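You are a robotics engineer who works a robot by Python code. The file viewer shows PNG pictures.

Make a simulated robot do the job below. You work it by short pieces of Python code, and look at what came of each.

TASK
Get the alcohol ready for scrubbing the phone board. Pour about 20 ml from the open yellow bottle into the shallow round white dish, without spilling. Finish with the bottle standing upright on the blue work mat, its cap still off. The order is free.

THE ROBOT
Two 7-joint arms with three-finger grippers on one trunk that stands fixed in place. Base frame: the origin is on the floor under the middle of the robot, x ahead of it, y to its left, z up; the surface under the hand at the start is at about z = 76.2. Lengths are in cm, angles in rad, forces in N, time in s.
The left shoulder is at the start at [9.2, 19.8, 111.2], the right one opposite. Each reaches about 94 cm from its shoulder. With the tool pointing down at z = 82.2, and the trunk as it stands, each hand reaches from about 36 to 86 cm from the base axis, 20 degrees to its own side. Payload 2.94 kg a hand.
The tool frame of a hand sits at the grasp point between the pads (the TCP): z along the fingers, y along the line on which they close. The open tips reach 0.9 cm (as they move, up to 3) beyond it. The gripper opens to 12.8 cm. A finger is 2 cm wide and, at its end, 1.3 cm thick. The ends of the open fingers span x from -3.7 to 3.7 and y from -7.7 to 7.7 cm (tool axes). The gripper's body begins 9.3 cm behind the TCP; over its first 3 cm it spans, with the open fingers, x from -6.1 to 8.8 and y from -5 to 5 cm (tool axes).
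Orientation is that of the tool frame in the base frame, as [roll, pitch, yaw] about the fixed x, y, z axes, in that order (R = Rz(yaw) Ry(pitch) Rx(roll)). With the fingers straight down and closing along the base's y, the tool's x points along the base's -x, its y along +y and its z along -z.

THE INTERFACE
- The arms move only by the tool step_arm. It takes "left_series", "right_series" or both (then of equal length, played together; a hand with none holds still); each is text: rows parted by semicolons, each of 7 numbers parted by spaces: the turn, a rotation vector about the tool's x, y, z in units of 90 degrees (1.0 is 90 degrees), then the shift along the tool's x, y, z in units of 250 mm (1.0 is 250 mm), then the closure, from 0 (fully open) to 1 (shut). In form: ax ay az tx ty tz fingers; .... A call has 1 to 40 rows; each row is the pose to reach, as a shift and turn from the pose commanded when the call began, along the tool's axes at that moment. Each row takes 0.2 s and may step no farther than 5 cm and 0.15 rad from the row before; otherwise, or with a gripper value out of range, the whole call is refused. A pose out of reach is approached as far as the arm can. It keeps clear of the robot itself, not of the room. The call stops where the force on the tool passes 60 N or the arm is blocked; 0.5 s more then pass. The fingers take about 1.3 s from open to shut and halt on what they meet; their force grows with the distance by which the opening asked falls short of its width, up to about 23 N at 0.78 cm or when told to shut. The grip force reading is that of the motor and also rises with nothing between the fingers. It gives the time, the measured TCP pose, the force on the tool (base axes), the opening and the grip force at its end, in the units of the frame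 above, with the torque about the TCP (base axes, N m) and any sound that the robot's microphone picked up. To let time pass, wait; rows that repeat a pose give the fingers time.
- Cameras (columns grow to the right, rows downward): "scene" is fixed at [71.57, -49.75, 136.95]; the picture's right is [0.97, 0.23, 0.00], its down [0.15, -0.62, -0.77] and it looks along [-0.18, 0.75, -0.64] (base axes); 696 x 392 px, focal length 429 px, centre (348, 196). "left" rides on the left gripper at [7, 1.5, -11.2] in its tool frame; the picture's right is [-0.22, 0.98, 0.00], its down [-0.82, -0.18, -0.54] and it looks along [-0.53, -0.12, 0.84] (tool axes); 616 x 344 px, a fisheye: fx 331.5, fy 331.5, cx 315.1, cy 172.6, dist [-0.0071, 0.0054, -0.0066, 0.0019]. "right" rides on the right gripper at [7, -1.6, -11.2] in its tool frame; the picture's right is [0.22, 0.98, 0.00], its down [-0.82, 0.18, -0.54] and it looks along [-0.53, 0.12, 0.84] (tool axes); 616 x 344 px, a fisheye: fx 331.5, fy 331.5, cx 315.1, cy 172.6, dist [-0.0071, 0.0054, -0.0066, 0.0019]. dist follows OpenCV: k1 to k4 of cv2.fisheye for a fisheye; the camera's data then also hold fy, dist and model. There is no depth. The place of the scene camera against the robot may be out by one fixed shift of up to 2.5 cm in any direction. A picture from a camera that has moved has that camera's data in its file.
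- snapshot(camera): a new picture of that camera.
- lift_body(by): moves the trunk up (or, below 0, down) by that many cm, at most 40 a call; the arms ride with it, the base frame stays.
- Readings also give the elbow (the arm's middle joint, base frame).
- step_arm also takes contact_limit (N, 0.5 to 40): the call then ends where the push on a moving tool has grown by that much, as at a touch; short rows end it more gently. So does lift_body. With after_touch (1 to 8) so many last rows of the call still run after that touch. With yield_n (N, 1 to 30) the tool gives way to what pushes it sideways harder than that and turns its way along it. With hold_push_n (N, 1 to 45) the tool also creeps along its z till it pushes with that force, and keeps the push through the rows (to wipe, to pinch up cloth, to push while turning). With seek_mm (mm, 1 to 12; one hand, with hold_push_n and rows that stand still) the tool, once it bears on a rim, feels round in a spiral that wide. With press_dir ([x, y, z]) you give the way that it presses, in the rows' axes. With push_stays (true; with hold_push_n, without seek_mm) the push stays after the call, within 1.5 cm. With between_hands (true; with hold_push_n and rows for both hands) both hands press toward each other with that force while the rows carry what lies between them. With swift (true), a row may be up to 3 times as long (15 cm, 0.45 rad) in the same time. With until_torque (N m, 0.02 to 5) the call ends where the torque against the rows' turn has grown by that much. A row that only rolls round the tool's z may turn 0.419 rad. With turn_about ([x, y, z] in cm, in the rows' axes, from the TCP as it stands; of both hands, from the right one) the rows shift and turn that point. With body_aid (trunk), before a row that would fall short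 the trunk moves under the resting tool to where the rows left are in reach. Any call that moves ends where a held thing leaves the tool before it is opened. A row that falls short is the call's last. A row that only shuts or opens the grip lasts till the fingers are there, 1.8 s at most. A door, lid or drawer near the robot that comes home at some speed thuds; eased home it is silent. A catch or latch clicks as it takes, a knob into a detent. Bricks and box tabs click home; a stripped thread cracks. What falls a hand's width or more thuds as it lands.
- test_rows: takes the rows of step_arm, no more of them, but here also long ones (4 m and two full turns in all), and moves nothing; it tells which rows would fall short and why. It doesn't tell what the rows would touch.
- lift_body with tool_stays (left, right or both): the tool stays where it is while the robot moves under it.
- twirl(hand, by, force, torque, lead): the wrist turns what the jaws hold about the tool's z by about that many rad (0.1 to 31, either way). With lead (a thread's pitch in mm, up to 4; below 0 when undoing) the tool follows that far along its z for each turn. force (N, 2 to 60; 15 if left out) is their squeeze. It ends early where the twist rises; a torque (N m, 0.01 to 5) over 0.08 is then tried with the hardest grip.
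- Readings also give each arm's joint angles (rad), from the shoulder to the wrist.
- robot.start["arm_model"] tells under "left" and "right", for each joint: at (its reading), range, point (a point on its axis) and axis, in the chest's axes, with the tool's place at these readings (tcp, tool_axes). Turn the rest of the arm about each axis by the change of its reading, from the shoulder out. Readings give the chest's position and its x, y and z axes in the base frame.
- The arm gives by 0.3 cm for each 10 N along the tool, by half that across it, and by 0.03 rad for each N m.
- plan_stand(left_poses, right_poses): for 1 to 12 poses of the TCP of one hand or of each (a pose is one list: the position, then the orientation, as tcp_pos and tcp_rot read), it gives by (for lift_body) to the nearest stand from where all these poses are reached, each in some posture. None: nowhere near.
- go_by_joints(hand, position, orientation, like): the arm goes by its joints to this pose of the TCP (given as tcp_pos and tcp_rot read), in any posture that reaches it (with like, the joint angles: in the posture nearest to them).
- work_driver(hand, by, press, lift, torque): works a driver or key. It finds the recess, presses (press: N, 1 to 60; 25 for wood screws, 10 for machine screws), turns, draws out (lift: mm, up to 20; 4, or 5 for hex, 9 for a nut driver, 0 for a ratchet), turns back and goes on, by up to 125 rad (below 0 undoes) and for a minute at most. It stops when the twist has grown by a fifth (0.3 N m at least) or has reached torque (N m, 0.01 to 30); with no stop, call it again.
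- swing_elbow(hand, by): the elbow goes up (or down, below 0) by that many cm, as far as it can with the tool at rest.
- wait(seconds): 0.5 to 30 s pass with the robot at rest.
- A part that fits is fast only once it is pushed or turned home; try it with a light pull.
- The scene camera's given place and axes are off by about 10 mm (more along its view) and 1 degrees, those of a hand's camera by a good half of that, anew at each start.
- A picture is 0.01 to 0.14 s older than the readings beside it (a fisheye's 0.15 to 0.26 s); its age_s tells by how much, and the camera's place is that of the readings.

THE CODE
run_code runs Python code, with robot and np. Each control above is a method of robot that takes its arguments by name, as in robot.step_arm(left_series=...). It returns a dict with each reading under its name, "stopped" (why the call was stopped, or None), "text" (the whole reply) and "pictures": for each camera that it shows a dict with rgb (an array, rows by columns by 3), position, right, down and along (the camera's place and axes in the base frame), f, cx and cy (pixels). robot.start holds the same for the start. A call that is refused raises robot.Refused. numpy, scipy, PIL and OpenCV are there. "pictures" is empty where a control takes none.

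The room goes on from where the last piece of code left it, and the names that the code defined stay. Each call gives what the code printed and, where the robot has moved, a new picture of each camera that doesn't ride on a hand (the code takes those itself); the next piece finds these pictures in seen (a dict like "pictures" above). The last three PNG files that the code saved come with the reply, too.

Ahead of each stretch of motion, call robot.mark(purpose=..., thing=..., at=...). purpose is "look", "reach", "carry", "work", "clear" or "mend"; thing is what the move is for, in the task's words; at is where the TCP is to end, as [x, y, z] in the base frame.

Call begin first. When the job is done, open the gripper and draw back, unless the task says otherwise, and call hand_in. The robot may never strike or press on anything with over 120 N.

Request:
begin()

```text
The code runs in /workdir/runs/start0.
t: 0.0
left_tcp_pos: [39.58, 34.61, 105.45]
left_tcp_rot: [3.141, -0.001, 3.14]
left_ft_force: [-0.5, 0.0, -0.1]
left_ft_torque: [-0.01, -0.01, -0.01]
left_gripper_width: 12.79
left_grasp_force: 0.0
left_joint angles: [0.353, 1.714, 0.759, 2.164, 1.963, -1.936, 0.82]
left_elbow: [16.51, 55.42, 116.16]
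right_tcp_pos: [55.68, -10.97, 103.96]
right_tcp_rot: [-3.141, 0.0, 3.14]
right_ft_force: [0.2, -0.1, 0.2]
right_ft_torque: [-0.03, -0.02, -0.02]
right_gripper_width: 12.79
right_grasp_force: 0.0
right_joint angles: [1.918, 1.089, -0.794, 1.845, -1.442, 1.976, -1.92]
right_elbow: [42.16, -38.81, 114.38]
trunk travel left (down, up): [-33.0, 21.7]
chest position: [6.8, 0.03, 112.51]
chest axes: [[0.8381, -0.0002, -0.5455], [0.0002, 1.0, 0.0], [0.5455, -0.0001, 0.8381]]
at 0 s; pictures: scene
```

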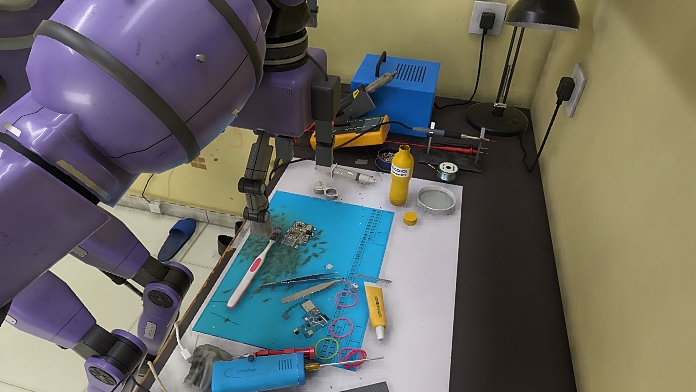

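```python
from PIL import Image
import cv2, json
print(robot.start.keys())
print(robot.start["arm_model"])
P={}
for c in ["scene","left","right"]:
    r=robot.snapshot(camera=c)
    p=r["pictures"][c]; P[c]=p
    print(c,{k:v for k,v in p.items() if k!='rgb'})
Image.fromarray(P['scene']['rgb']).crop((280,110,520,260)).resize((1440,900),Image.LANCZOS).save('s.png')
Image.fromarray(P['left']['rgb']).resize((1232,688),Image.LANCZOS).save('l.png')
Image.fromarray(P['right']['rgb']).resize((1232,688),Image.LANCZOS).save('r.png')
```

```text
dict_keys(['stopped', 'text', 't', 'left_tcp_pos', 'left_tcp_rot', 'left_ft_force', 'left_ft_torque', 'left_gripper_width', 'left_grasp_force', 'left_joint angles', 'left_elbow', 'right_tcp_pos', 'right_tcp_rot', 'right_ft_force', 'right_ft_torque', 'right_gripper_width', 'right_grasp_force', 'right_joint angles', 'right_elbow', 'trunk travel left (down, up)', 'chest position', 'chest axes', 'pictures', 'arm_model'])
{'left': {'at': [0.35291, 1.71304, 0.75992, 2.16421, 1.96367, -1.93557, 0.821], 'range': [[-1.15192, 2.96706], [-0.40143, 2.56563], [-2.56563, 2.56563], [0.03491, 2.51327], [-2.86234, 2.86234], [-2.00713, 2.00713], [-3.00197, 3.00197]], 'point': [[2.0, 12.56, 0.0], [2.75, 19.82, 0.13], [3.34, 30.6, 1.78], [6.11, 55.25, 8.38], [10.67, 50.17, 17.26], [18.41, 34.55, 32.02], [21.41, 34.55, 27.41]], 'axis': [[0.0, -0.9553, -0.2955], [0.9384, -0.1021, 0.3301], [-0.0543, -0.987, -0.151], [0.8938, 0.0194, -0.448], [-0.3387, 0.684, -0.6461], [-0.6137, -0.6811, -0.3993], [-0.5455, 0.0001, 0.8381]], 'slides': [False, False, False, False, False, False, False], 'tcp': [31.4, 34.55, 12.08], 'tool_axes': [[-0.8381, 0.0005, -0.5455], [0.0004, 1.0, 0.0002], [0.5455, -0.0001, -0.8381]]}, 'right': {'at': [1.91847, 1.08909, -0.79378, 1.84516, -1.44234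, 1.97624, -1.91986], 'range': [[-1.15192, 2.96706], [-0.40143, 2.56563], [-2.56563, 2.56563], [0.03491, 2.51327], [-2.86234, 2.86234], [-2.00713, 2.00713], [-3.00197, 3.00197]], 'point': [[2.0, -12.56, 0.0], [4.03, -19.0, 2.76], [11.26, -25.63, 7.56], [28.88, -38.83, 20.76], [31.6, -30.77, 28.04], [32.71, -11.05, 39.53], [35.71, -11.04, 34.92]], 'axis': [[0.0, -0.9553, 0.2955], [0.3406, -0.2778, -0.8982], [0.6624, -0.607, 0.439], [-0.7107, -0.3239, 0.6245], [0.0486, 0.863, 0.5029], [-0.7871, 0.343, -0.5126], [0.5459, 0.0006, -0.8379]], 'slides': [False, False, False, False, False, False, False], 'tcp': [45.7, -11.03, 19.58], 'tool_axes': [[-0.8379, 0.0011, -0.5459], [0.0006, 1.0, 0.0011], [0.5459, 0.0006, -0.8379]]}}
scene {'position': array([ 71.57, -49.75, 136.95]), 'right': array([0.9721, 0.2347, 0.    ]), 'down': array([ 0.1494, -0.6189, -0.7711]), 'along': array([-0.181 ,  0.7496, -0.6367]), 'f': 428.6, 'cx': 348.0, 'cy': 196.0, 'age_s': 0.04}
left {'position': array([ 32.68,  36.05, 116.78]), 'right': array([2.162e-01, 9.764e-01, 1.000e-04]), 'down': array([ 0.8219, -0.182 ,  0.5397]), 'along': array([ 0.527 , -0.1166, -0.8418]), 'f': 331.5, 'cx': 315.1, 'cy': 172.6, 'fy': 331.5, 'dist': array([-0.0071,  0.0054, -0.0066,  0.0019]), 'model': 'fisheye', 'age_s': 0.194}
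right {'position': array([ 48.68, -12.5 , 115.48]), 'right': array([-2.132e-01,  9.770e-01,  1.000e-04]), 'down': array([0.8217, 0.1792, 0.5409]), 'along': array([ 0.5285,  0.1154, -0.8411]), 'f': 331.5, 'cx': 315.1, 'cy': 172.6, 'fy': 331.5, 'dist': array([-0.0071,  0.0054, -0.0066,  0.0019]), 'model': 'fisheye', 'age_s': 0.181}
at 0 s; pictures: s.png, l.png, r.png
```

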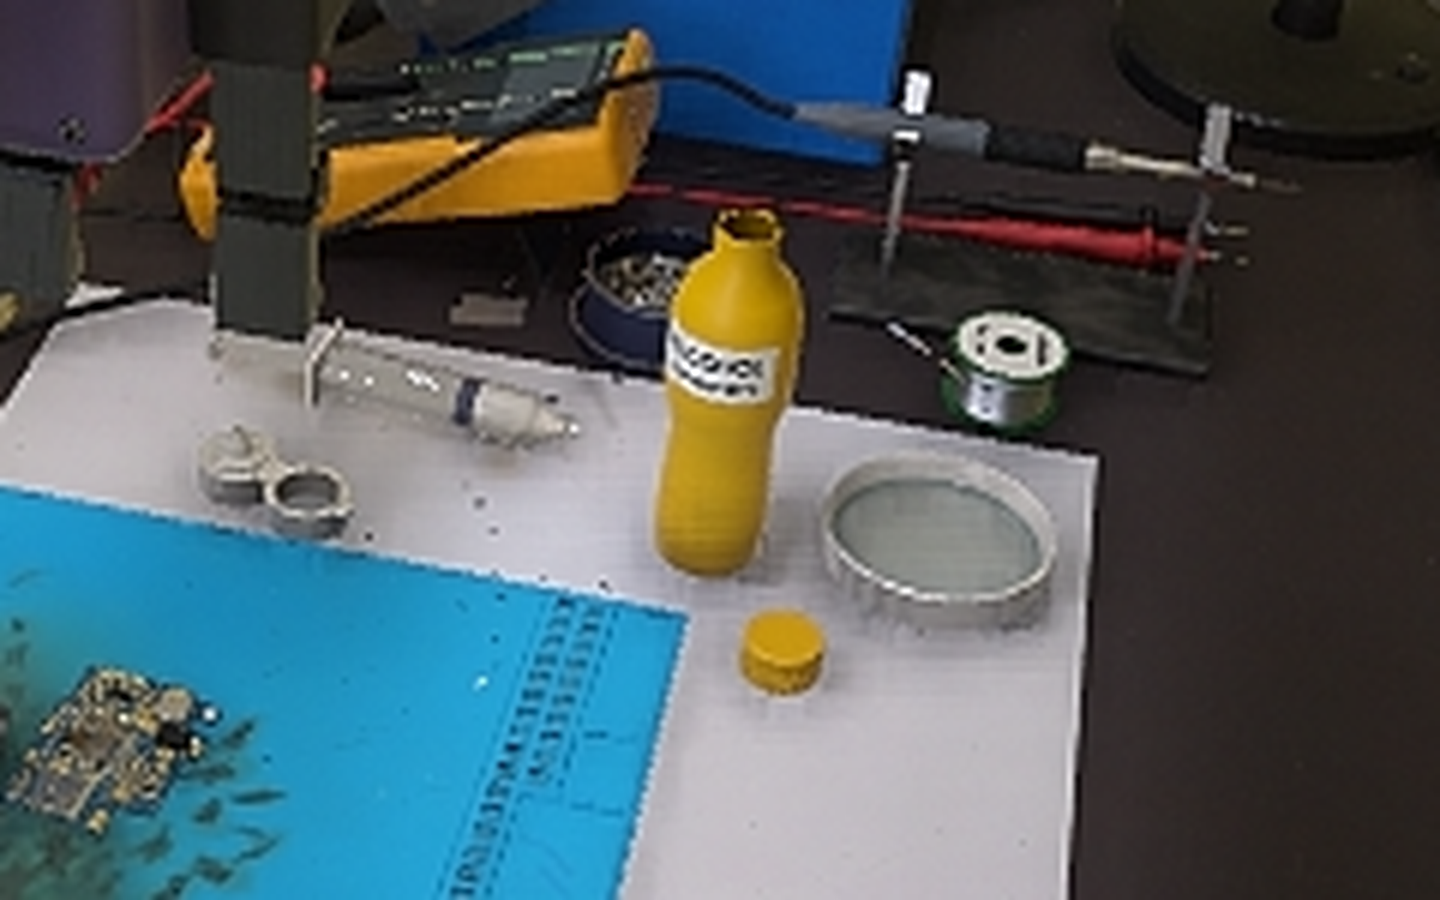

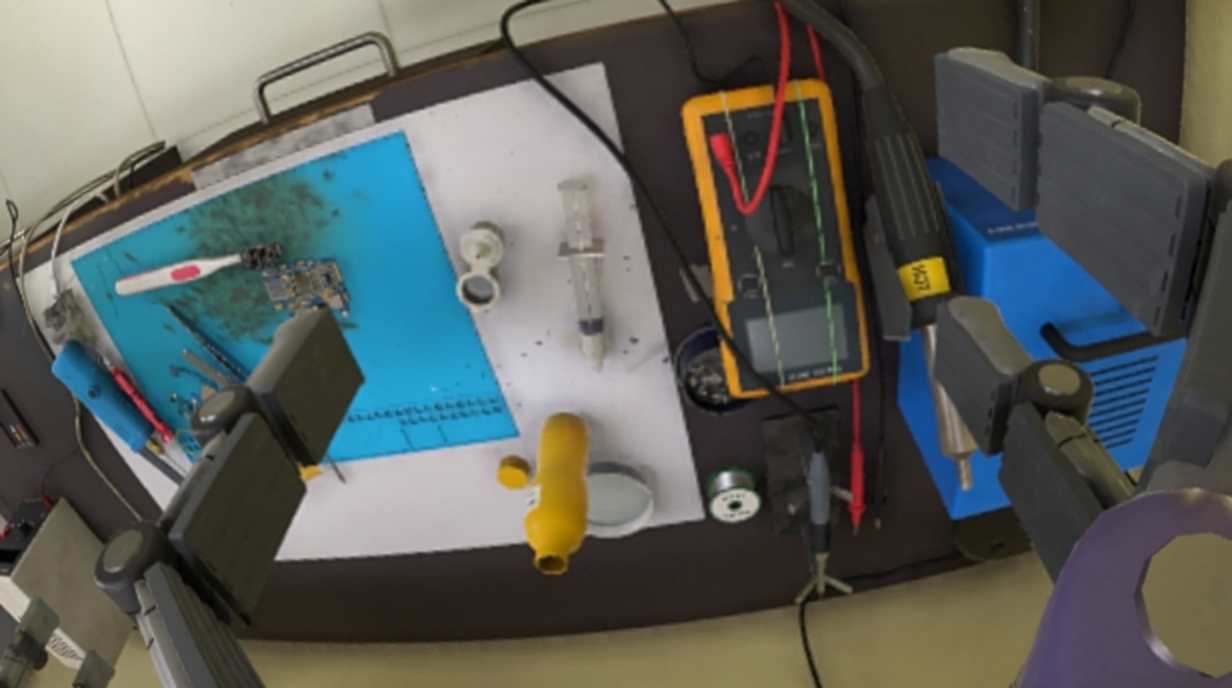

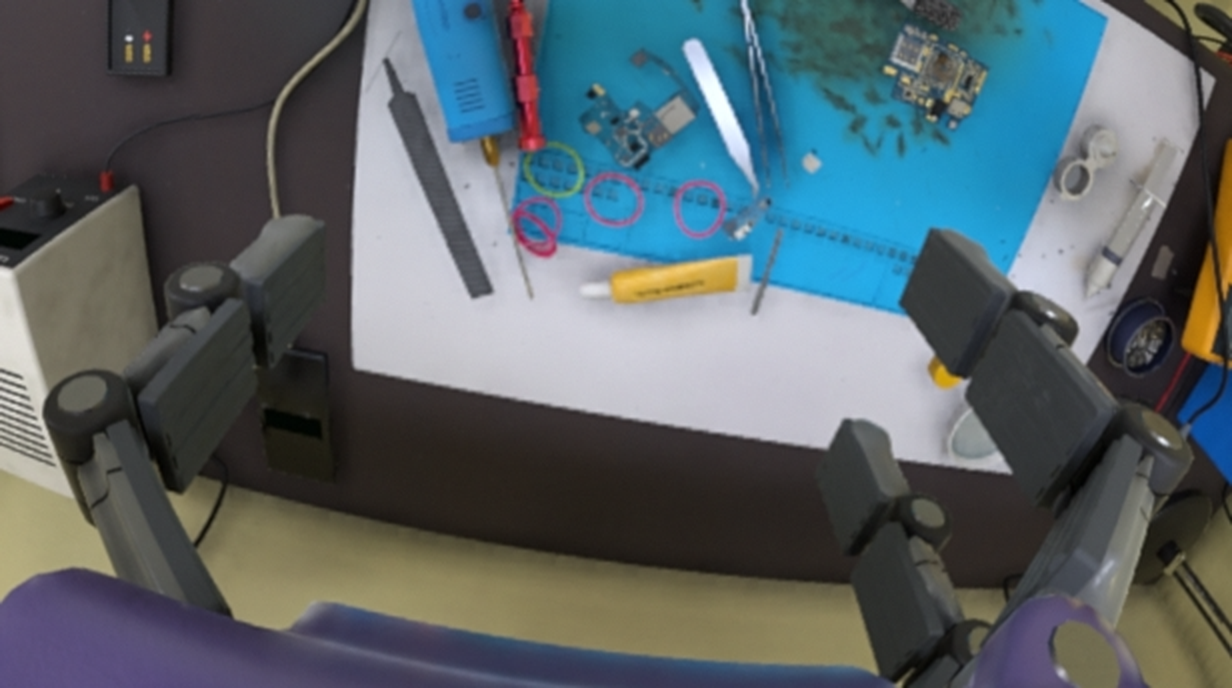

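```python
from scipy.spatial.transform import Rotation as Rot
def ray(p,u,v):
    if p.get('model')=='fisheye':
        K=np.array([[p['f'],0,p['cx']],[0,p['fy'],p['cy']],[0,0,1]])
        xy=cv2.fisheye.undistortPoints(np.array([[[u,v]]],float),K,np.array(p['dist']))[0,0]
    else: xy=[(u-p['cx'])/p['f'],(v-p['cy'])/p['f']]
    d=np.array(p['right'])*xy[0]+np.array(p['down'])*xy[1]+np.array(p['along'])
    return np.array(p['position'],float),d/np.linalg.norm(d)
def onz(p,u,v,z=76.2):
    o,d=ray(p,u,v); return o+d*(z-o[2])/d[2]
def proj(p,X):
    X=np.atleast_2d(X)-p['position']
    c=np.stack([X@p['right'],X@p['down'],X@p['along']],1)
    if p.get('model')=='fisheye':
        r=np.hypot(c[:,0],c[:,1]); th=np.arctan2(r,c[:,2]); k=p['dist']
        td=th*(1+k[0]*th**2+k[1]*th**4+k[2]*th**6+k[3]*th**8)
        s=td/np.maximum(r,1e-9)
        return np.stack([p['cx']+p['f']*c[:,0]*s,p['cy']+p['fy']*c[:,1]*s],1)
    return np.stack([p['cx']+p['f']*c[:,0]/c[:,2],p['cy']+p['f']*c[:,1]/c[:,2]],1)
def tri(*rays):
    A=np.zeros((3,3));b=np.zeros(3)
    for o,d in rays:
        M=np.eye(3)-np.outer(d,d);A+=M;b+=M@o
    X=np.linalg.solve(A,b)
    return X,[np.linalg.norm(np.cross(X-o,d)) for o,d in rays]
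def crop(p,box,s,name,grid=10):
    im=Image.fromarray(p['rgb']).crop(box).resize(((box[2]-box[0])*s,(box[3]-box[1])*s),Image.BICUBIC)
    a=np.array(im)
    if grid:
        for u in range((box[0]//grid+1)*grid,box[2],grid):
            x=int((u-box[0]+.5)*s); cv2.line(a,(x,0),(x,8),(255,0,0),1); cv2.putText(a,str(u),(x-12,22),0,0.4,(255,0,0),1)
        for v in range((box[1]//grid+1)*grid,box[3],grid):
            y=int((v-box[1]+.5)*s); cv2.line(a,(0,y),(8,y),(255,0,0),1); cv2.putText(a,str(v),(10,y+4),0,0.4,(255,0,0),1)
    Image.fromarray(a).save(name); return a
crop(P['scene'],(370,135,470,235),10,'s.png')
crop(P['left'],(240,195,340,295),10,'l.png')
crop(P['right'],(440,150,540,250),10,'r.png')
S,L,R_=P['scene'],P['left'],P['right']
# mat corners
for n,(s,l,r) in {'mat far-left corner':((394.2,211.5),(259.5,217.5),None),'mat near-left':((276.5,190.5),(201,64.5),(553.5,7)),'paper corner':((462.7,185.7),(351.5,259.5),None),'loupe':((330.7,191.2),(239.5,145),(537.5,90)),'cap':((410.2,215.8),(256.3,236),(472,186))}.items():
    print(n,onz(S,*s).round(1),onz(L,*l).round(1),onz(R_,*r).round(1) if r else None, tri(ray(S,*s),ray(L,*l)), tri(ray(R_,*r),ray(L,*l)) if r else None)
```

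```text
mat far-left corner [65.1 19.  76.2] [64.6 19.8 76.2] None (array([65.01480126, 19.5718236 , 75.69596074]), [np.float64(0.03893584181132707), np.float64(0.038935841811309706)]) None
mat near-left [38.1 19.9 76.2] [38.8 19.7 76.2] [40.6 18.6 76.2] (array([38.51865515, 19.6727094 , 76.46611714]), [np.float64(0.26746902767684144), np.float64(0.26746902767683883)]) (array([39.66744463, 19.37648372, 74.970415  ]), [np.float64(0.7074687799625359), np.float64(0.7074687799625269)])
paper corner [79.  31.6 76.2] [77.7 32.8 76.2] None (array([79.03954316, 32.78325757, 75.163527  ]), [np.float64(0.11793733989547123), np.float64(0.1179373398954923)]) None
loupe [50.1 22.5 76.2] [51.3 21.  76.2] [52.7 21.1 76.2] (array([50.61979232, 21.368445  , 77.26628782]), [np.float64(0.17583866685488167), np.float64(0.17583866685488908)]) (array([52.13949919, 21.02247571, 75.89095093]), [np.float64(0.6804595204085739), np.float64(0.6804595204085496)])
cap [68.6 18.5 76.2] [68.4 17.9 76.2] [70.6 17.5 76.2] (array([68.45745126, 18.03246696, 76.43071281]), [np.float64(0.18980993078420363), np.float64(0.18980993078419287)]) (array([70.06462115, 17.5307893 , 75.51192317]), [np.float64(0.7845895823185086), np.float64(0.7845895823185225)])
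at 0 s; pictures: s.png, l.png, r.png
```

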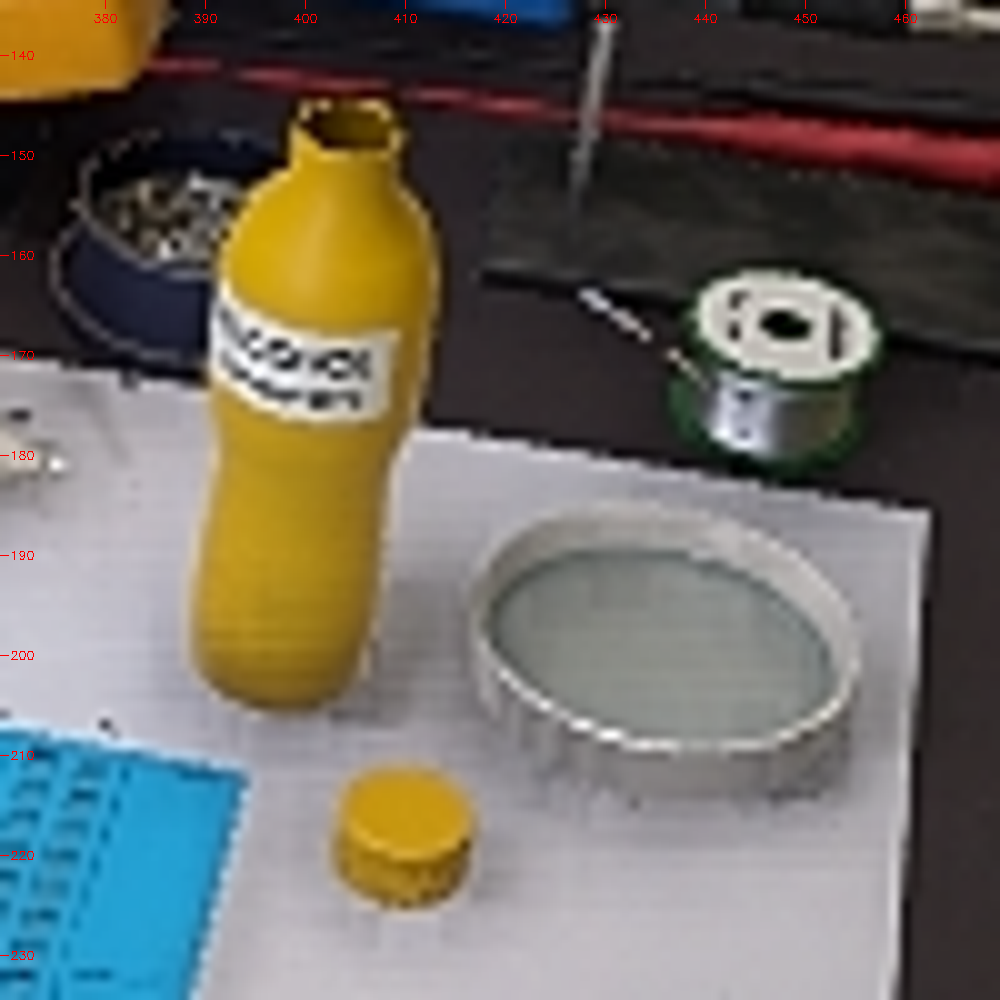

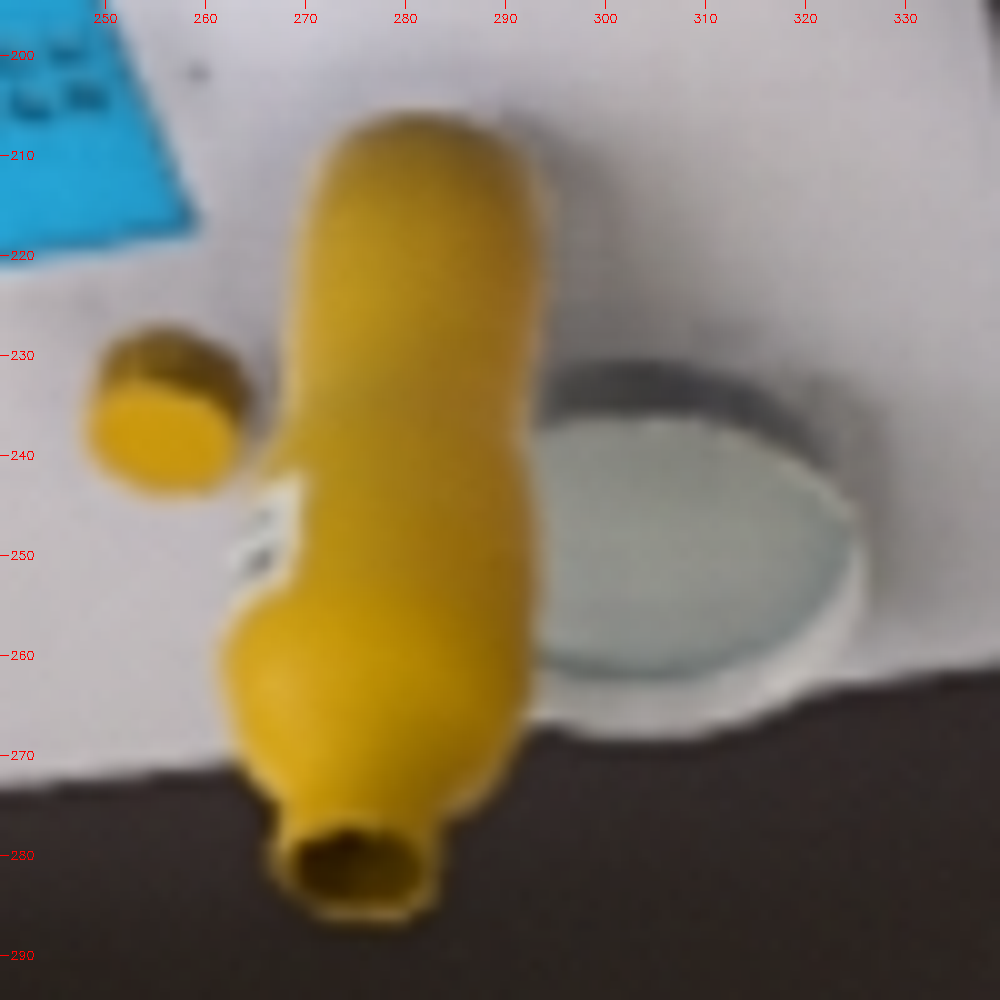

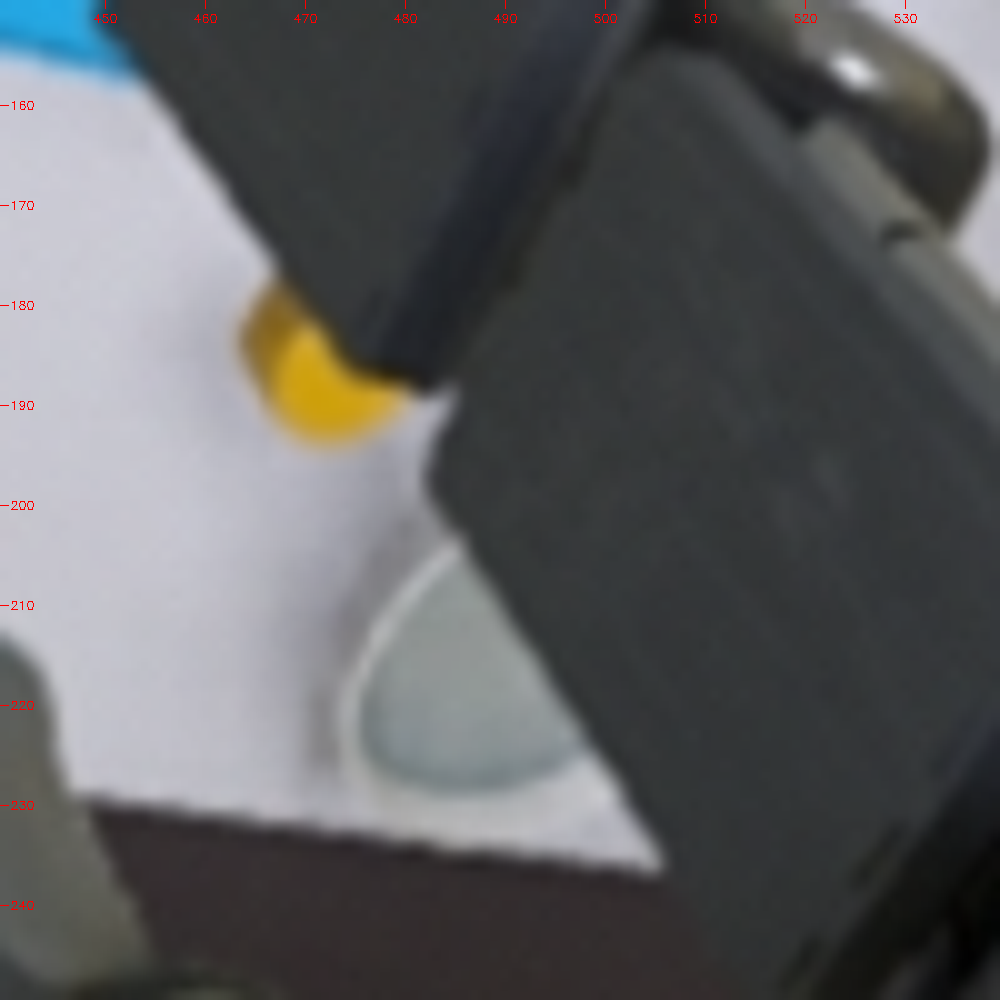

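```python
def ortho(p,z=76.2,xr=(30,95),yr=(-30,60),s=12,grid=True):
    xs=np.arange(xr[1],xr[0],-1/s); ys=np.arange(yr[1],yr[0],-1/s)
    X,Y=np.meshgrid(xs,ys,indexing='ij')
    uv=proj(p,np.stack([X.ravel(),Y.ravel(),np.full(X.size,z)],1)).astype(np.float32).reshape(X.shape+(2,))
    a=cv2.remap(p['rgb'],uv[...,0],uv[...,1],cv2.INTER_CUBIC)
    if grid:
        b=a.copy()
        for x in range(xr[0],xr[1],5):
            r=int((xr[1]-x)*s); cv2.line(b,(0,r),(a.shape[1],r),(255,255,0),1); cv2.putText(a,str(x),(0,r),0,0.45,(255,0,0),1);cv2.putText(b,str(x),(0,r),0,0.45,(255,0,0),1)
        for y in range(yr[0],yr[1],5):
            c=int((yr[1]-y)*s); cv2.line(b,(c,0),(c,a.shape[0]),(255,255,0),1); cv2.putText(a,str(y),(c,12),0,0.45,(255,0,0),1);cv2.putText(b,str(y),(c,12),0,0.45,(255,0,0),1)
        a=cv2.addWeighted(a,0.75,b,0.25,0)
    return a
for n,p in (('s',S),('l',L),('r',R_)): Image.fromarray(ortho(p)).save(n+'.png')
print(tri(ray(S,404.2,147),ray(L,275,281.5)))
print(tri(ray(S,436,197.3),ray(L,303.5,252.3)))
```

```text
(array([65.35419804, 23.54490589, 89.54464855]), [np.float64(0.1905679276387835), np.float64(0.19056792763877958)])
(array([73.32210405, 25.0284589 , 76.8589559 ]), [np.float64(0.05499500320237254), np.float64(0.0549950032024004)])
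at 0 s; pictures: s.png, l.png, r.png
```

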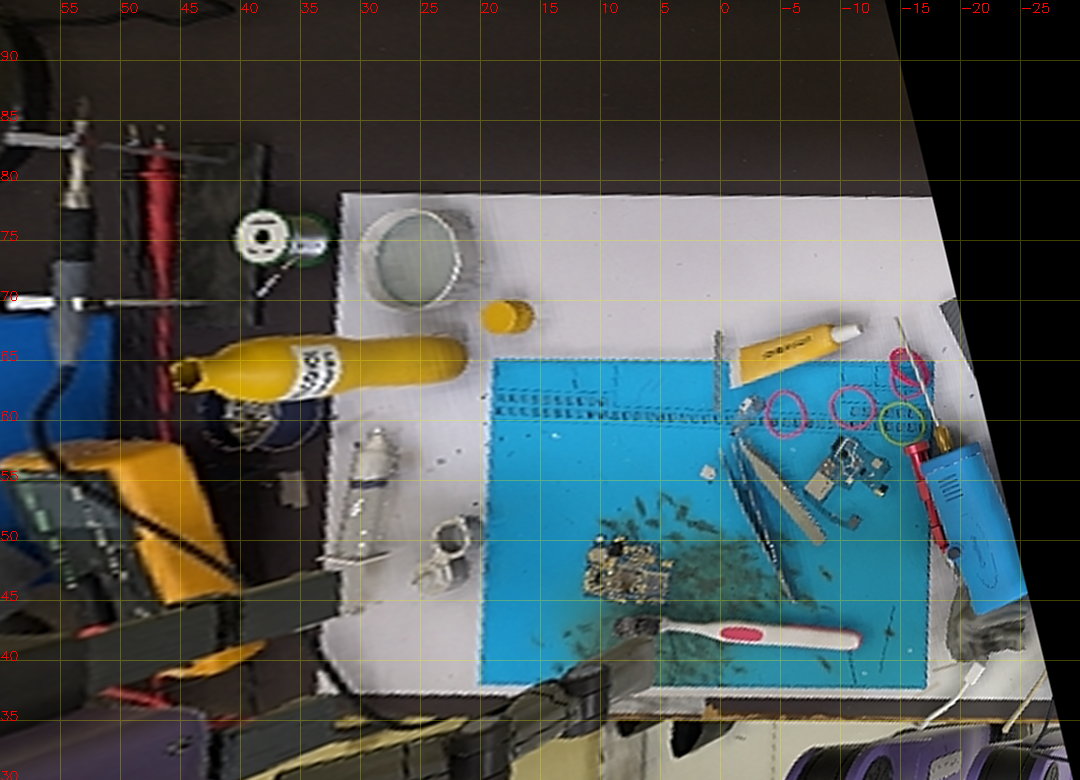

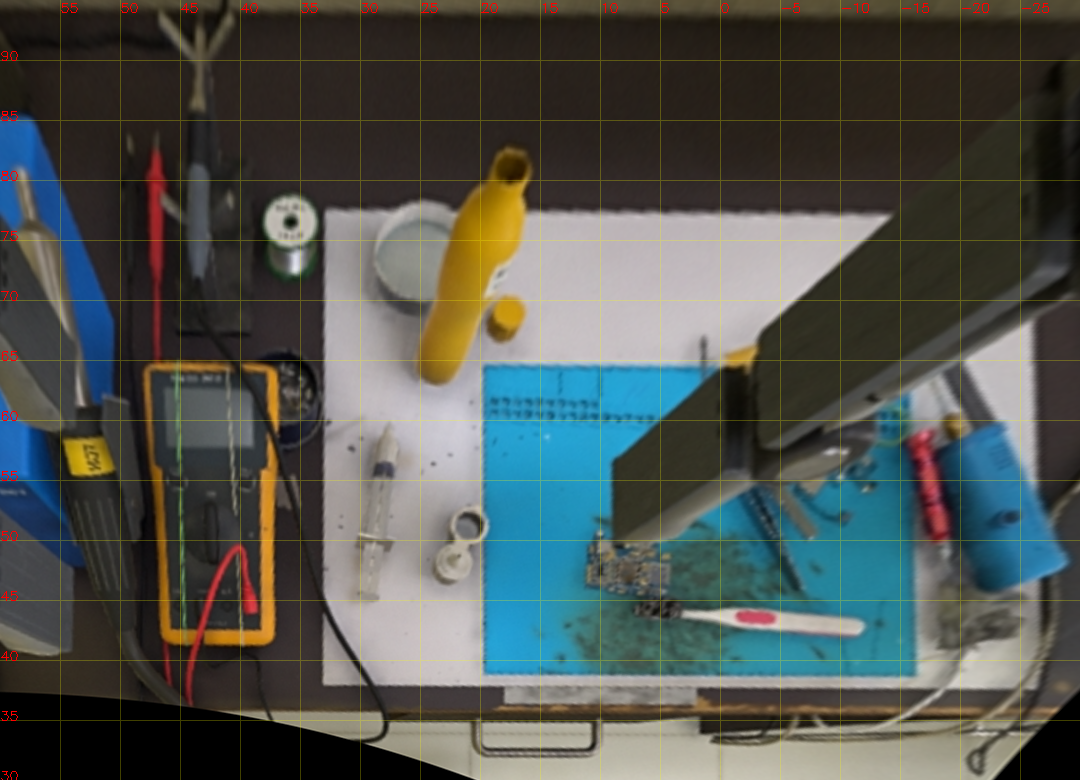

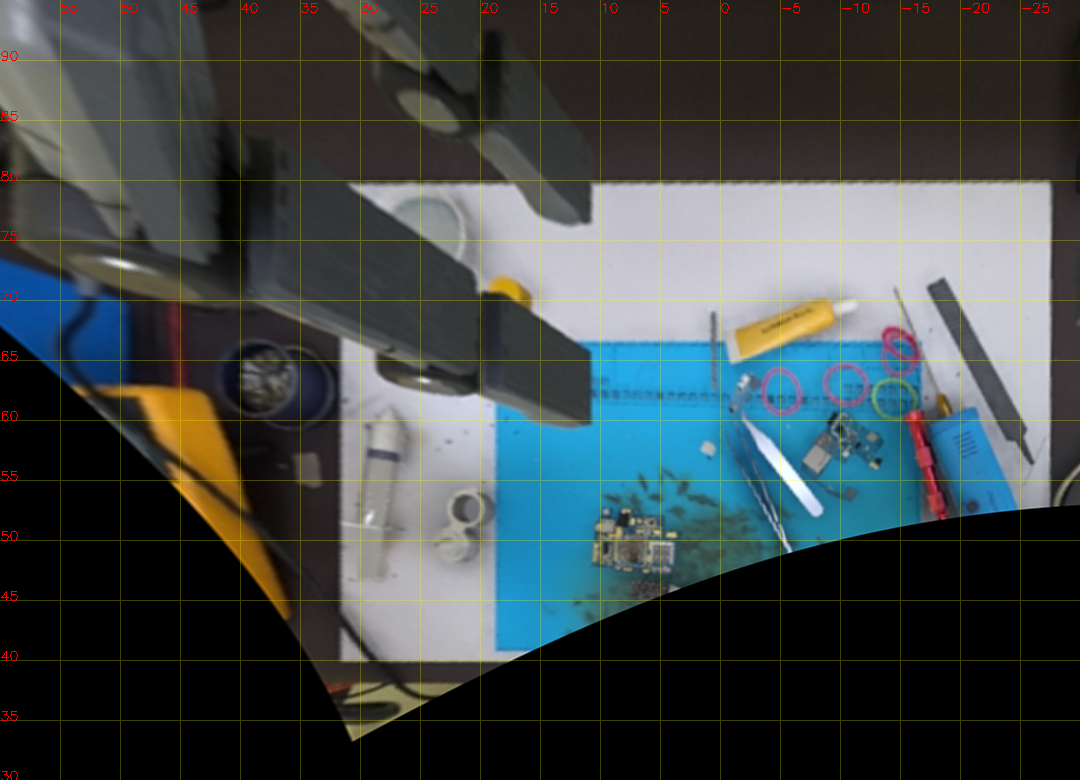

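```python
def Rtool(pitch,yaw=0):
    # pitch: degrees below horizontal of tool z; yaw of approach; camera underneath
    p=np.radians(pitch)
    z=np.array([np.cos(p),0,-np.sin(p)]); y=np.array([0,1.,0]); x=np.cross(y,z)
    return Rot.from_euler('z',yaw,degrees=True).as_matrix()@np.stack([x,y,z],1)
def pose6(pos,Rm): return list(map(float,pos))+list(map(float,Rot.from_matrix(Rm).as_euler('xyz')))
def rows(p0,R0,poses):
    out=[]
    for p,Rm,g in poses:
        rv=Rot.from_matrix(R0.T@Rm).as_rotvec()/(np.pi/2); t=R0.T@(np.array(p)-p0)/25
        out.append(' '.join('%.6f'%v for v in [*rv,*t,g]))
    return '; '.join(out)
p0=np.array(robot.start['left_tcp_pos']);R0=Rot.from_euler('xyz',robot.start['left_tcp_rot']).as_matrix()
for yaw in (0,-20,20):
  for ph in (35,):
    h=np.array([np.cos(np.radians(yaw)),np.sin(np.radians(yaw)),0])
    G=np.array([65.4,23.5,82.8]);D=np.array([73.5,25,0])
    ps=[(G-9*Rtool(ph,yaw)[:,2],Rtool(ph,yaw),0),(G,Rtool(ph,yaw),0),(G+[0,0,4],Rtool(ph+20,yaw),0)]
    for t in (50,70,80,90,100): ps.append((D-7.5*h+[0,0,82],Rtool(ph+t,yaw),0))
    print(yaw,ph,robot.test_rows(left_series=rows(p0,R0,ps))['text'])
    print(robot.plan_stand(left_poses=[pose6(p,Rm) for p,Rm,g in ps])['text'])
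crop(L,(120,140,200,240),10,'l.png')
crop(L,(450,10,550,240),5,'l2.png')
a=crop(R_,(100,95,180,195),6,'r.png');b=crop(R_,(435,100,515,200),6,'r.png');c=crop(R_,(395,195,475,295),6,'r.png')
Image.fromarray(np.hstack([a,b,c])).save('r.png')
```

```text
0 35 left hand would fall short: row 5, 6, 7, 8 (row 5: joint 1, 2 at its end (1 is at the shoulder); short by 0.1 cm and 0.314 rad; no clear posture reaches the last pose from here; with body_aid the robot looks for a place from which the rows are in reach)
by: None
-20 35 left hand would fall short: row 6, 7, 8 (row 6: the arm would meet the robot's body; short by 0.0 cm and 0.122 rad; no clear posture reaches the last pose from here; it does with the tool turned by [0.122, -0.436, -0.262] rad about the base axes; with body_aid the robot looks for a place from which the rows are in reach)
by: None
20 35 left hand would fall short: row 4, 5, 6, 7, 8 (row 4: joint 1, 2 at its end (1 is at the shoulder); short by 1.0 cm and 0.105 rad; no clear posture reaches the last pose from here; it does with the tool turned by [-0.122, -0.436, 0.262] rad about the base axes; with body_aid the robot looks for a place from which the rows are in reach)
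by: None
at 0 s; pictures: scene, l.png, l2.png, r.png
```

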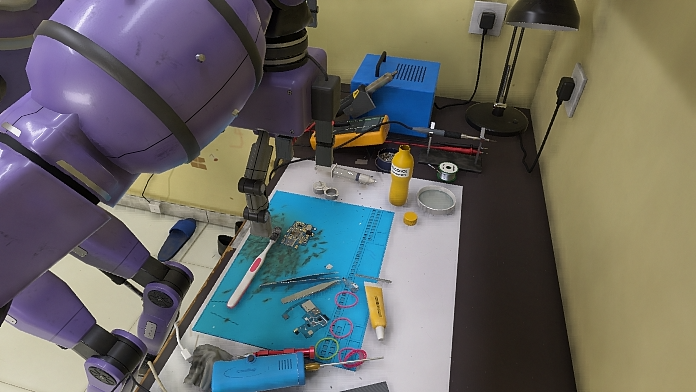

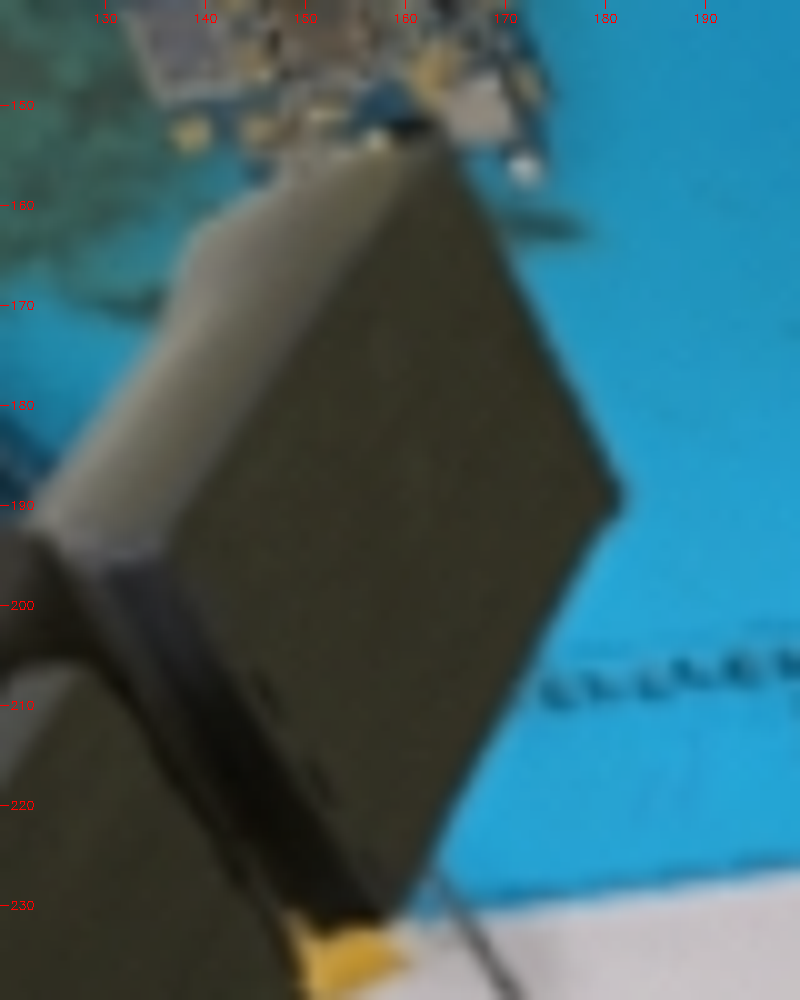

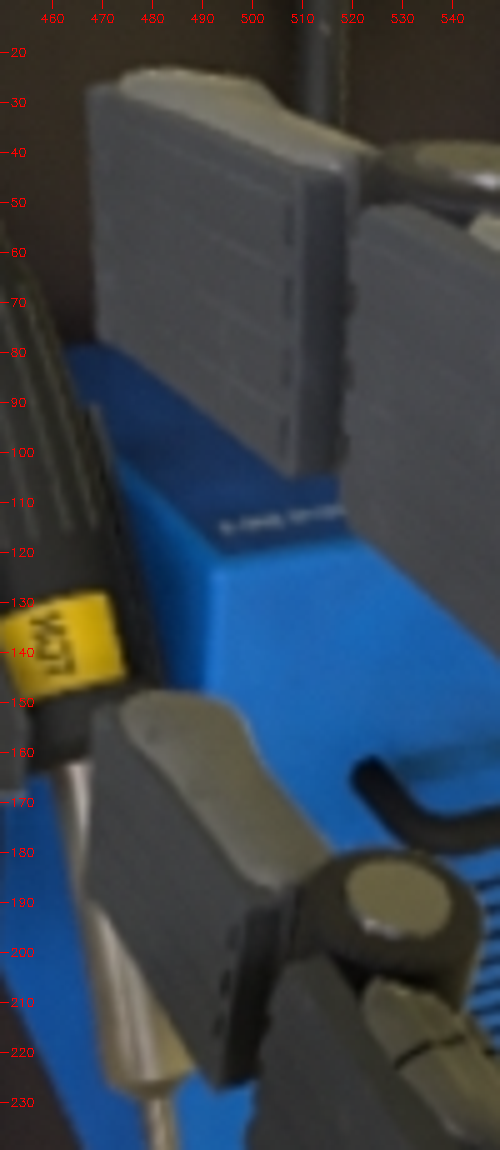

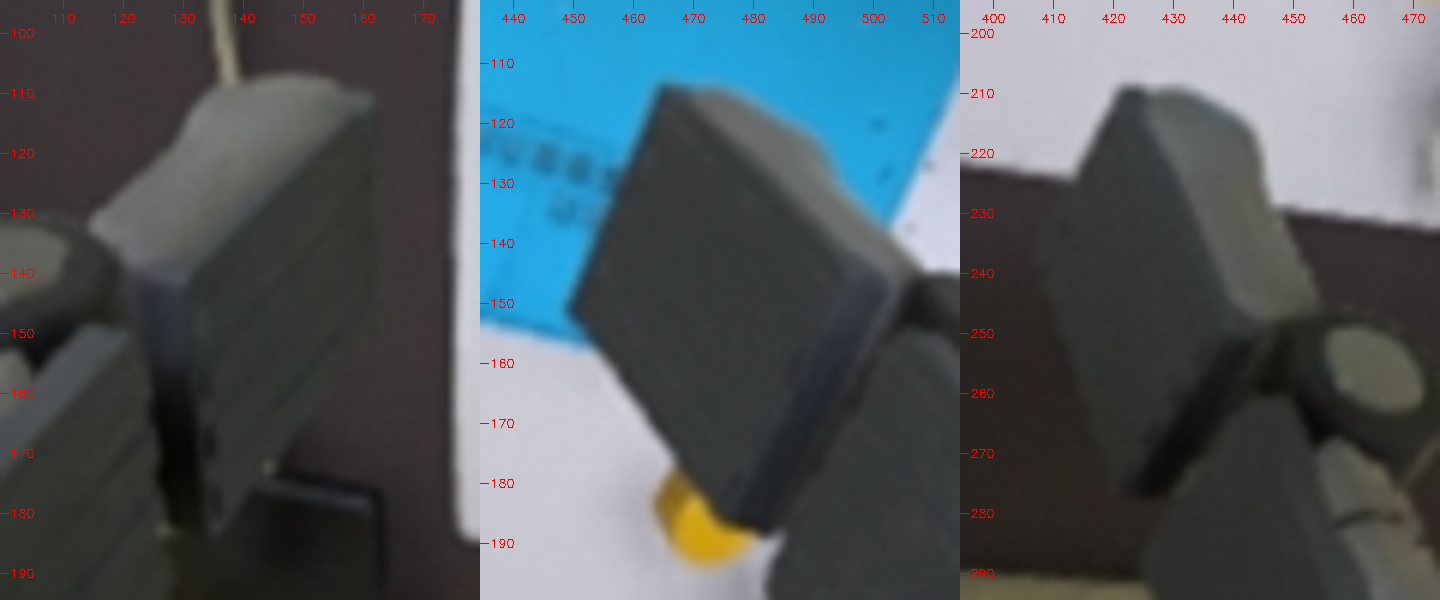

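```python
from scipy.optimize import least_squares
def corr(p,d):
    # d: 3 shift (cam axes, cm), 3 rot (cam axes, rad)
    M=np.stack([p['right'],p['down'],p['along']],1); M=Rot.from_matrix(M).as_matrix()
    M2=M@Rot.from_rotvec(d[3:]).as_matrix()
    q=dict(p); q['position']=p['position']+M@d[:3]; q['right'],q['down'],q['along']=M2.T
    return q
pR=np.array(robot.start['right_tcp_pos']);RR=Rot.from_euler('xyz',robot.start['right_tcp_rot']).as_matrix()
tips=np.array([[1,-6.4,.9],[-1,-6.4,.9],[3.7,6.4,.9],[1.7,6.4,.9],[-1.7,6.4,.9],[-3.7,6.4,.9]])
tL=np.array([[163.3,153.5],[182,189],[467,27],[469,77.5],[468,151],[467,187.5]])
tR=np.array([[162,110],[162,150.5],[464.5,113.5],[449,151],[421,209],[407.5,236.5]])
print(proj(L,p0+tips@R0.T)-tL); print(proj(R_,pR+tips@RR.T)-tR)
# dense table matches through ortho maps
def gray(a): return cv2.cvtColor(a,cv2.COLOR_RGB2GRAY).astype(np.float32)
s=12
O={k:ortho(p,grid=False) for k,p in (('S',S),('L',L),('R',R_))}
def o2w(c,r): return np.array([95-r/12,60-c/12,76.2])
def match(k1,c1,r1,k2,c2,r2,w=16,m=10):
    T=O[k1][r1-w:r1+w+1,c1-w:c1+w+1]; I=O[k2][r2-w-m:r2+w+m+1,c2-w-m:c2+w+m+1]
    M=cv2.matchTemplate(I,T,cv2.TM_CCOEFF_NORMED); _,v,_,l=cv2.minMaxLoc(M)
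    return c2-m+l[0],r2-m+l[1],v
feat={'matFL':{'S':(492,359),'L':(483,365)},'matNL':{'S':(480,684),'L':(484,674),'R':(497,650)},
'papFL':{'S':(342,192),'L':(325,209)},'papNL':{'L':(324,684),'R':(341,660),'S':(316,693)},
'matNR':{'S':(926,688),'L':(915,675)},'dot':{'S':(556,435),'L':(547,437),'R':(556,415)},
'chip':{'R':(708,448),'S':(707,472)},'ring1':{'R':(781,391),'S':(785,414)},'ring2':{'R':(846,385),'S':(853,407)},
'ring3':{'R':(895,398),'S':(902,423)},'tape':{'R':(307,470),'S':(294,489)},'spk':{'S':(440,461),'L':(433,463),'R':(447,440)},
'pcb':{'R':(632,545),'S':(626,571),'L':(627,567)},'rod':{'R':(714,316),'S':(718,335),'L':(703,340)}}
cams={'S':S,'L':L,'R':R_}
obs=[]
for n,f in feat.items():
    ks=list(f); k0=ks[0]; o={k0:proj(cams[k0],o2w(*f[k0]))[0]}
    for k in ks[1:]:
        c,r,v=match(k0,*f[k0],k,*f[k],w={'pcb':35,'ring1':26,'ring2':26,'ring3':26,'dot':7,'spk':9}.get(n,16),m=5)
        print(n,k,c-f[k][0],r-f[k][1],round(v,2))
        if v>0.6: o[k]=proj(cams[k],o2w(c,r))[0]
    if len(o)>1: obs.append((n,o))
def res(x):
    C={k:corr(cams[k],x[6*i:6*i+6]) for i,k in enumerate('SLR')}
    r=[x[:3]/1.5,x[3:6]/0.015,x[6:9]/0.4,x[9:12]/0.008,x[12:15]/0.4,x[15:18]/0.008,[(x[18]-76.2)/0.3]]
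    for i,(n,o) in enumerate(obs):
        X=x[19+3*i:22+3*i]; r.append([(X[2]-x[18]-(0 if n[:3] in('pap','tap','spk') else 0.2))/0.15])
        for k,uv in o.items(): r.append((proj(C[k],X)[0]-uv)/0.6)
    r.append(((proj(C['L'],p0+tips@R0.T)-tL)/2).ravel()); r.append(((proj(C['R'],pR+tips@RR.T)-tR)/2).ravel())
    return np.concatenate(r)
x0=np.concatenate([np.zeros(18),[76.2]]+[onz(cams[list(o)[0]],*o[list(o)[0]]) for n,o in obs])
sol=least_squares(res,x0,loss='soft_l1'); x=sol.x
print(sol.cost,x[:19].round(3))
dS,dL,dR=x[:6],x[6:12],x[12:18]
Sc,Lc,Rc=corr(S,dS),corr(L,dL),corr(R_,dR)
for i,(n,o) in enumerate(obs): print(n,x[19+3*i:22+3*i].round(2))
print('mouth',tri(ray(Sc,404.2,147),ray(Lc,275,281.5)))
print('dish',tri(ray(Sc,436,197.3),ray(Lc,303.5,252.3)))
print('cap',tri(ray(Sc,410.2,215.8),ray(Lc,255.8,238.6)))
print(proj(Lc,p0+tips@R0.T)-tL); print(proj(Rc,pR+tips@RR.T)-tR)
```

```text
[[12.97337416 11.80167459]
 [11.00926485 10.42879779]
 [-9.14627514 20.3417729 ]
 [-8.6175412  16.77057116]
 [-7.42273637 12.35706374]
 [-7.83569528  9.70038365]]
[[ 1.13225161e+01 -4.33112644e-02]
 [ 1.10037479e+01 -4.03085597e-01]
 [ 1.21044205e+01  6.77959553e-03]
 [ 1.05463270e+01  1.18299247e+00]
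 [ 1.06048544e+01  3.67523019e-01]
 [ 9.03474836e+00  1.17004856e+00]]
matFL L -1 0 0.93
matNL L -1 1 0.96
matNL R -2 0 0.95
papFL L 5 0 0.77
papNL R 1 1 0.98
papNL S 2 1 0.84
matNR L 0 2 0.93
dot L 1 -1 0.87
dot R 4 2 0.22
chip S 1 0 0.93
ring1 S 0 0 0.84
ring2 S 0 1 0.81
ring3 S 0 -1 0.65
tape S -1 1 0.93
spk L -1 0 0.91
spk R 1 1 0.93
pcb S -1 3 0.71
pcb L 0 0 0.69
rod S 1 -1 0.9
rod L 1 1 0.97
12.243332613376545 [ 7.6100e-01  2.6100e-01  3.0910e+00  1.0000e-03  1.0000e-02 -2.1000e-02
  5.8000e-02  1.9200e-01  1.0540e+00 -2.3000e-02  4.0000e-03 -4.0000e-03
  4.4000e-01  6.1000e-02 -3.6000e-02  3.0000e-03  7.0000e-03  4.0000e-03
  7.6009e+01]
matFL [66.37 19.71 76.13]
matNL [40.43 19.75 76.16]
papFL [79.83 32.47 75.99]
papNL [39.55 32.82 76.07]
matNR [ 40.42 -16.03  76.13]
dot [60.33 14.26 76.17]
chip [57.44  1.76 76.22]
ring1 [62.16 -4.36 76.24]
ring2 [62.66 -9.79 76.21]
ring3 [ 61.57 -13.84  76.26]
tape [55.67 35.76 76.  ]
spk [58.12 23.85 75.96]
pcb [49.33  8.02 76.4 ]
rod [68.48  1.21 76.2 ]
mouth (array([66.48672502, 23.49740675, 89.55682748]), [np.float64(0.013676613181791085), np.float64(0.01367661318178273)])
dish (array([74.39084422, 25.0822149 , 77.44845345]), [np.float64(0.07182759261860945), np.float64(0.07182759261860837)])
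cap (array([69.83242044, 17.97333286, 77.24798239]), [np.float64(0.019245056036611984), np.float64(0.019245056036621643)])
[[ 0.9052071  -0.72017111]
 [ 0.39570565  0.39177184]
 [-0.25060505 -0.73385657]
 [ 0.08102151 -0.46419364]
 [ 0.16522482  0.82657599]
 [-1.11273538  0.70669447]]
[[ 0.33353473  0.6747664 ]
 [ 0.6307988  -0.04085633]
 [ 0.54206813 -1.34588803]
 [-0.6299581   0.20798869]
 [ 0.24231198 -0.13436345]
 [-0.80298082  0.85789926]]
at 0 s; pictures: none, as the robot has not moved
```

```python
r=robot.snapshot(camera='scene'); print(r['text'], r.keys())
r2=robot.snapshot(camera='scene'); print(np.abs(r['pictures']['scene']['rgb'].astype(int)-r2['pictures']['scene']['rgb']).mean())
# pad geometry in tool frame
def on_tool_y(p,uv,pp,Rm,y):
    o,d=ray(p,*uv); o=Rm.T@(o-pp); d=Rm.T@d; return o+d*(y-o[1])/d[1]
for uv,y in (((136,194),-6.4),((159.5,231),-6.4),((509,44),6.4),((508,104),6.4)): print(on_tool_y(Lc,uv,p0,R0,y).round(2))
# bottle outline
from scipy.ndimage import map_coordinates
def yel(p):
    a=p['rgb'].astype(float); return (a[...,0]+a[...,1])/2-a[...,2]
B=np.array([66.49,23.5])
def outline(p,B,zs):
    Y=yel(p); out=[]
    v=B-p['position'][:2]; v/=np.linalg.norm(v); n=np.array([-v[1],v[0],0])
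    for z in zs:
        t=np.arange(-3.2,3.2,0.02); uv=proj(p,np.array([*B,z])+t[:,None]*n); y=map_coordinates(Y,[uv[:,1],uv[:,0]],order=1)
        m=len(t)//2; th=0.45*np.median(y[m-35:m+35]); a=m;b=m
        while a>0 and y[a]>th:a-=1
        while b<len(t)-1 and y[b]>th:b+=1
        out.append(((t[b]-t[a])/2,(t[b]+t[a])/2))
    return np.array(out)
zs=np.arange(75,90,0.5)
print(np.c_[zs,outline(Sc,B,zs),outline(Lc,B,zs)].round(2))
```

```text
taken dict_keys(['stopped', 'text', 'taken', 'pictures'])
0.7971462291813277
[ 1.02 -6.4  -2.03]
[-0.88 -6.4  -1.99]
[ 3.76  6.4  -2.13]
[ 1.88  6.4  -2.16]
[[ 7.50e+01  1.18e+00  1.00e-01  1.54e+00 -4.00e-02]
 [ 7.55e+01  1.52e+00  1.40e-01  1.69e+00 -7.00e-02]
 [ 7.60e+01  1.67e+00  1.50e-01  1.77e+00 -7.00e-02]
 [ 7.65e+01  1.75e+00  1.30e-01  1.82e+00 -6.00e-02]
 [ 7.70e+01  1.82e+00  1.20e-01  1.86e+00 -6.00e-02]
 [ 7.75e+01  1.86e+00  1.20e-01  1.91e+00 -5.00e-02]
 [ 7.80e+01  1.86e+00  1.00e-01  1.90e+00 -4.00e-02]
 [ 7.85e+01  1.82e+00  1.00e-01  1.88e+00 -4.00e-02]
 [ 7.90e+01  1.80e+00  1.00e-01  1.87e+00 -3.00e-02]
 [ 7.95e+01  1.79e+00  9.00e-02  1.86e+00 -4.00e-02]
 [ 8.00e+01  1.76e+00  8.00e-02  1.84e+00 -4.00e-02]
 [ 8.05e+01  1.73e+00  9.00e-02  1.82e+00 -2.00e-02]
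 [ 8.10e+01  1.71e+00  9.00e-02  1.80e+00 -2.00e-02]
 [ 8.15e+01  1.71e+00  9.00e-02  1.83e+00 -3.00e-02]
 [ 8.20e+01  1.84e+00  8.00e-02  1.93e+00 -5.00e-02]
 [ 8.25e+01  2.19e+00  3.00e-02  2.02e+00 -4.00e-02]
 [ 8.30e+01  0.00e+00  0.00e+00  1.70e+00  3.20e-01]
 [ 8.35e+01  0.00e+00  0.00e+00  1.71e+00  3.50e-01]
 [ 8.40e+01  1.61e+00 -1.59e+00  1.72e+00  3.60e-01]
 [ 8.45e+01  1.63e+00 -7.30e-01  1.74e+00  3.00e-01]
 [ 8.50e+01  1.82e+00 -3.00e-01  1.92e+00  1.00e-01]
 [ 8.55e+01  2.04e+00 -6.00e-02  2.04e+00  0.00e+00]
 [ 8.60e+01  2.14e+00  4.00e-02  2.10e+00 -4.00e-02]
 [ 8.65e+01  2.10e+00  6.00e-02  2.05e+00 -5.00e-02]
 [ 8.70e+01  1.97e+00  5.00e-02  1.95e+00 -1.00e-02]
 [ 8.75e+01  1.81e+00  5.00e-02  1.80e+00 -2.00e-02]
 [ 8.80e+01  1.46e+00  8.00e-02  1.59e+00 -7.00e-02]
 [ 8.85e+01  1.05e+00 -1.00e-02  1.21e+00 -7.00e-02]
 [ 8.90e+01  1.15e+00 -1.00e-02  1.21e+00 -3.00e-02]
 [ 8.95e+01  9.00e-01 -3.20e-01  1.27e+00 -3.00e-02]]
at 0 s; pictures: none, as the robot has not moved
```

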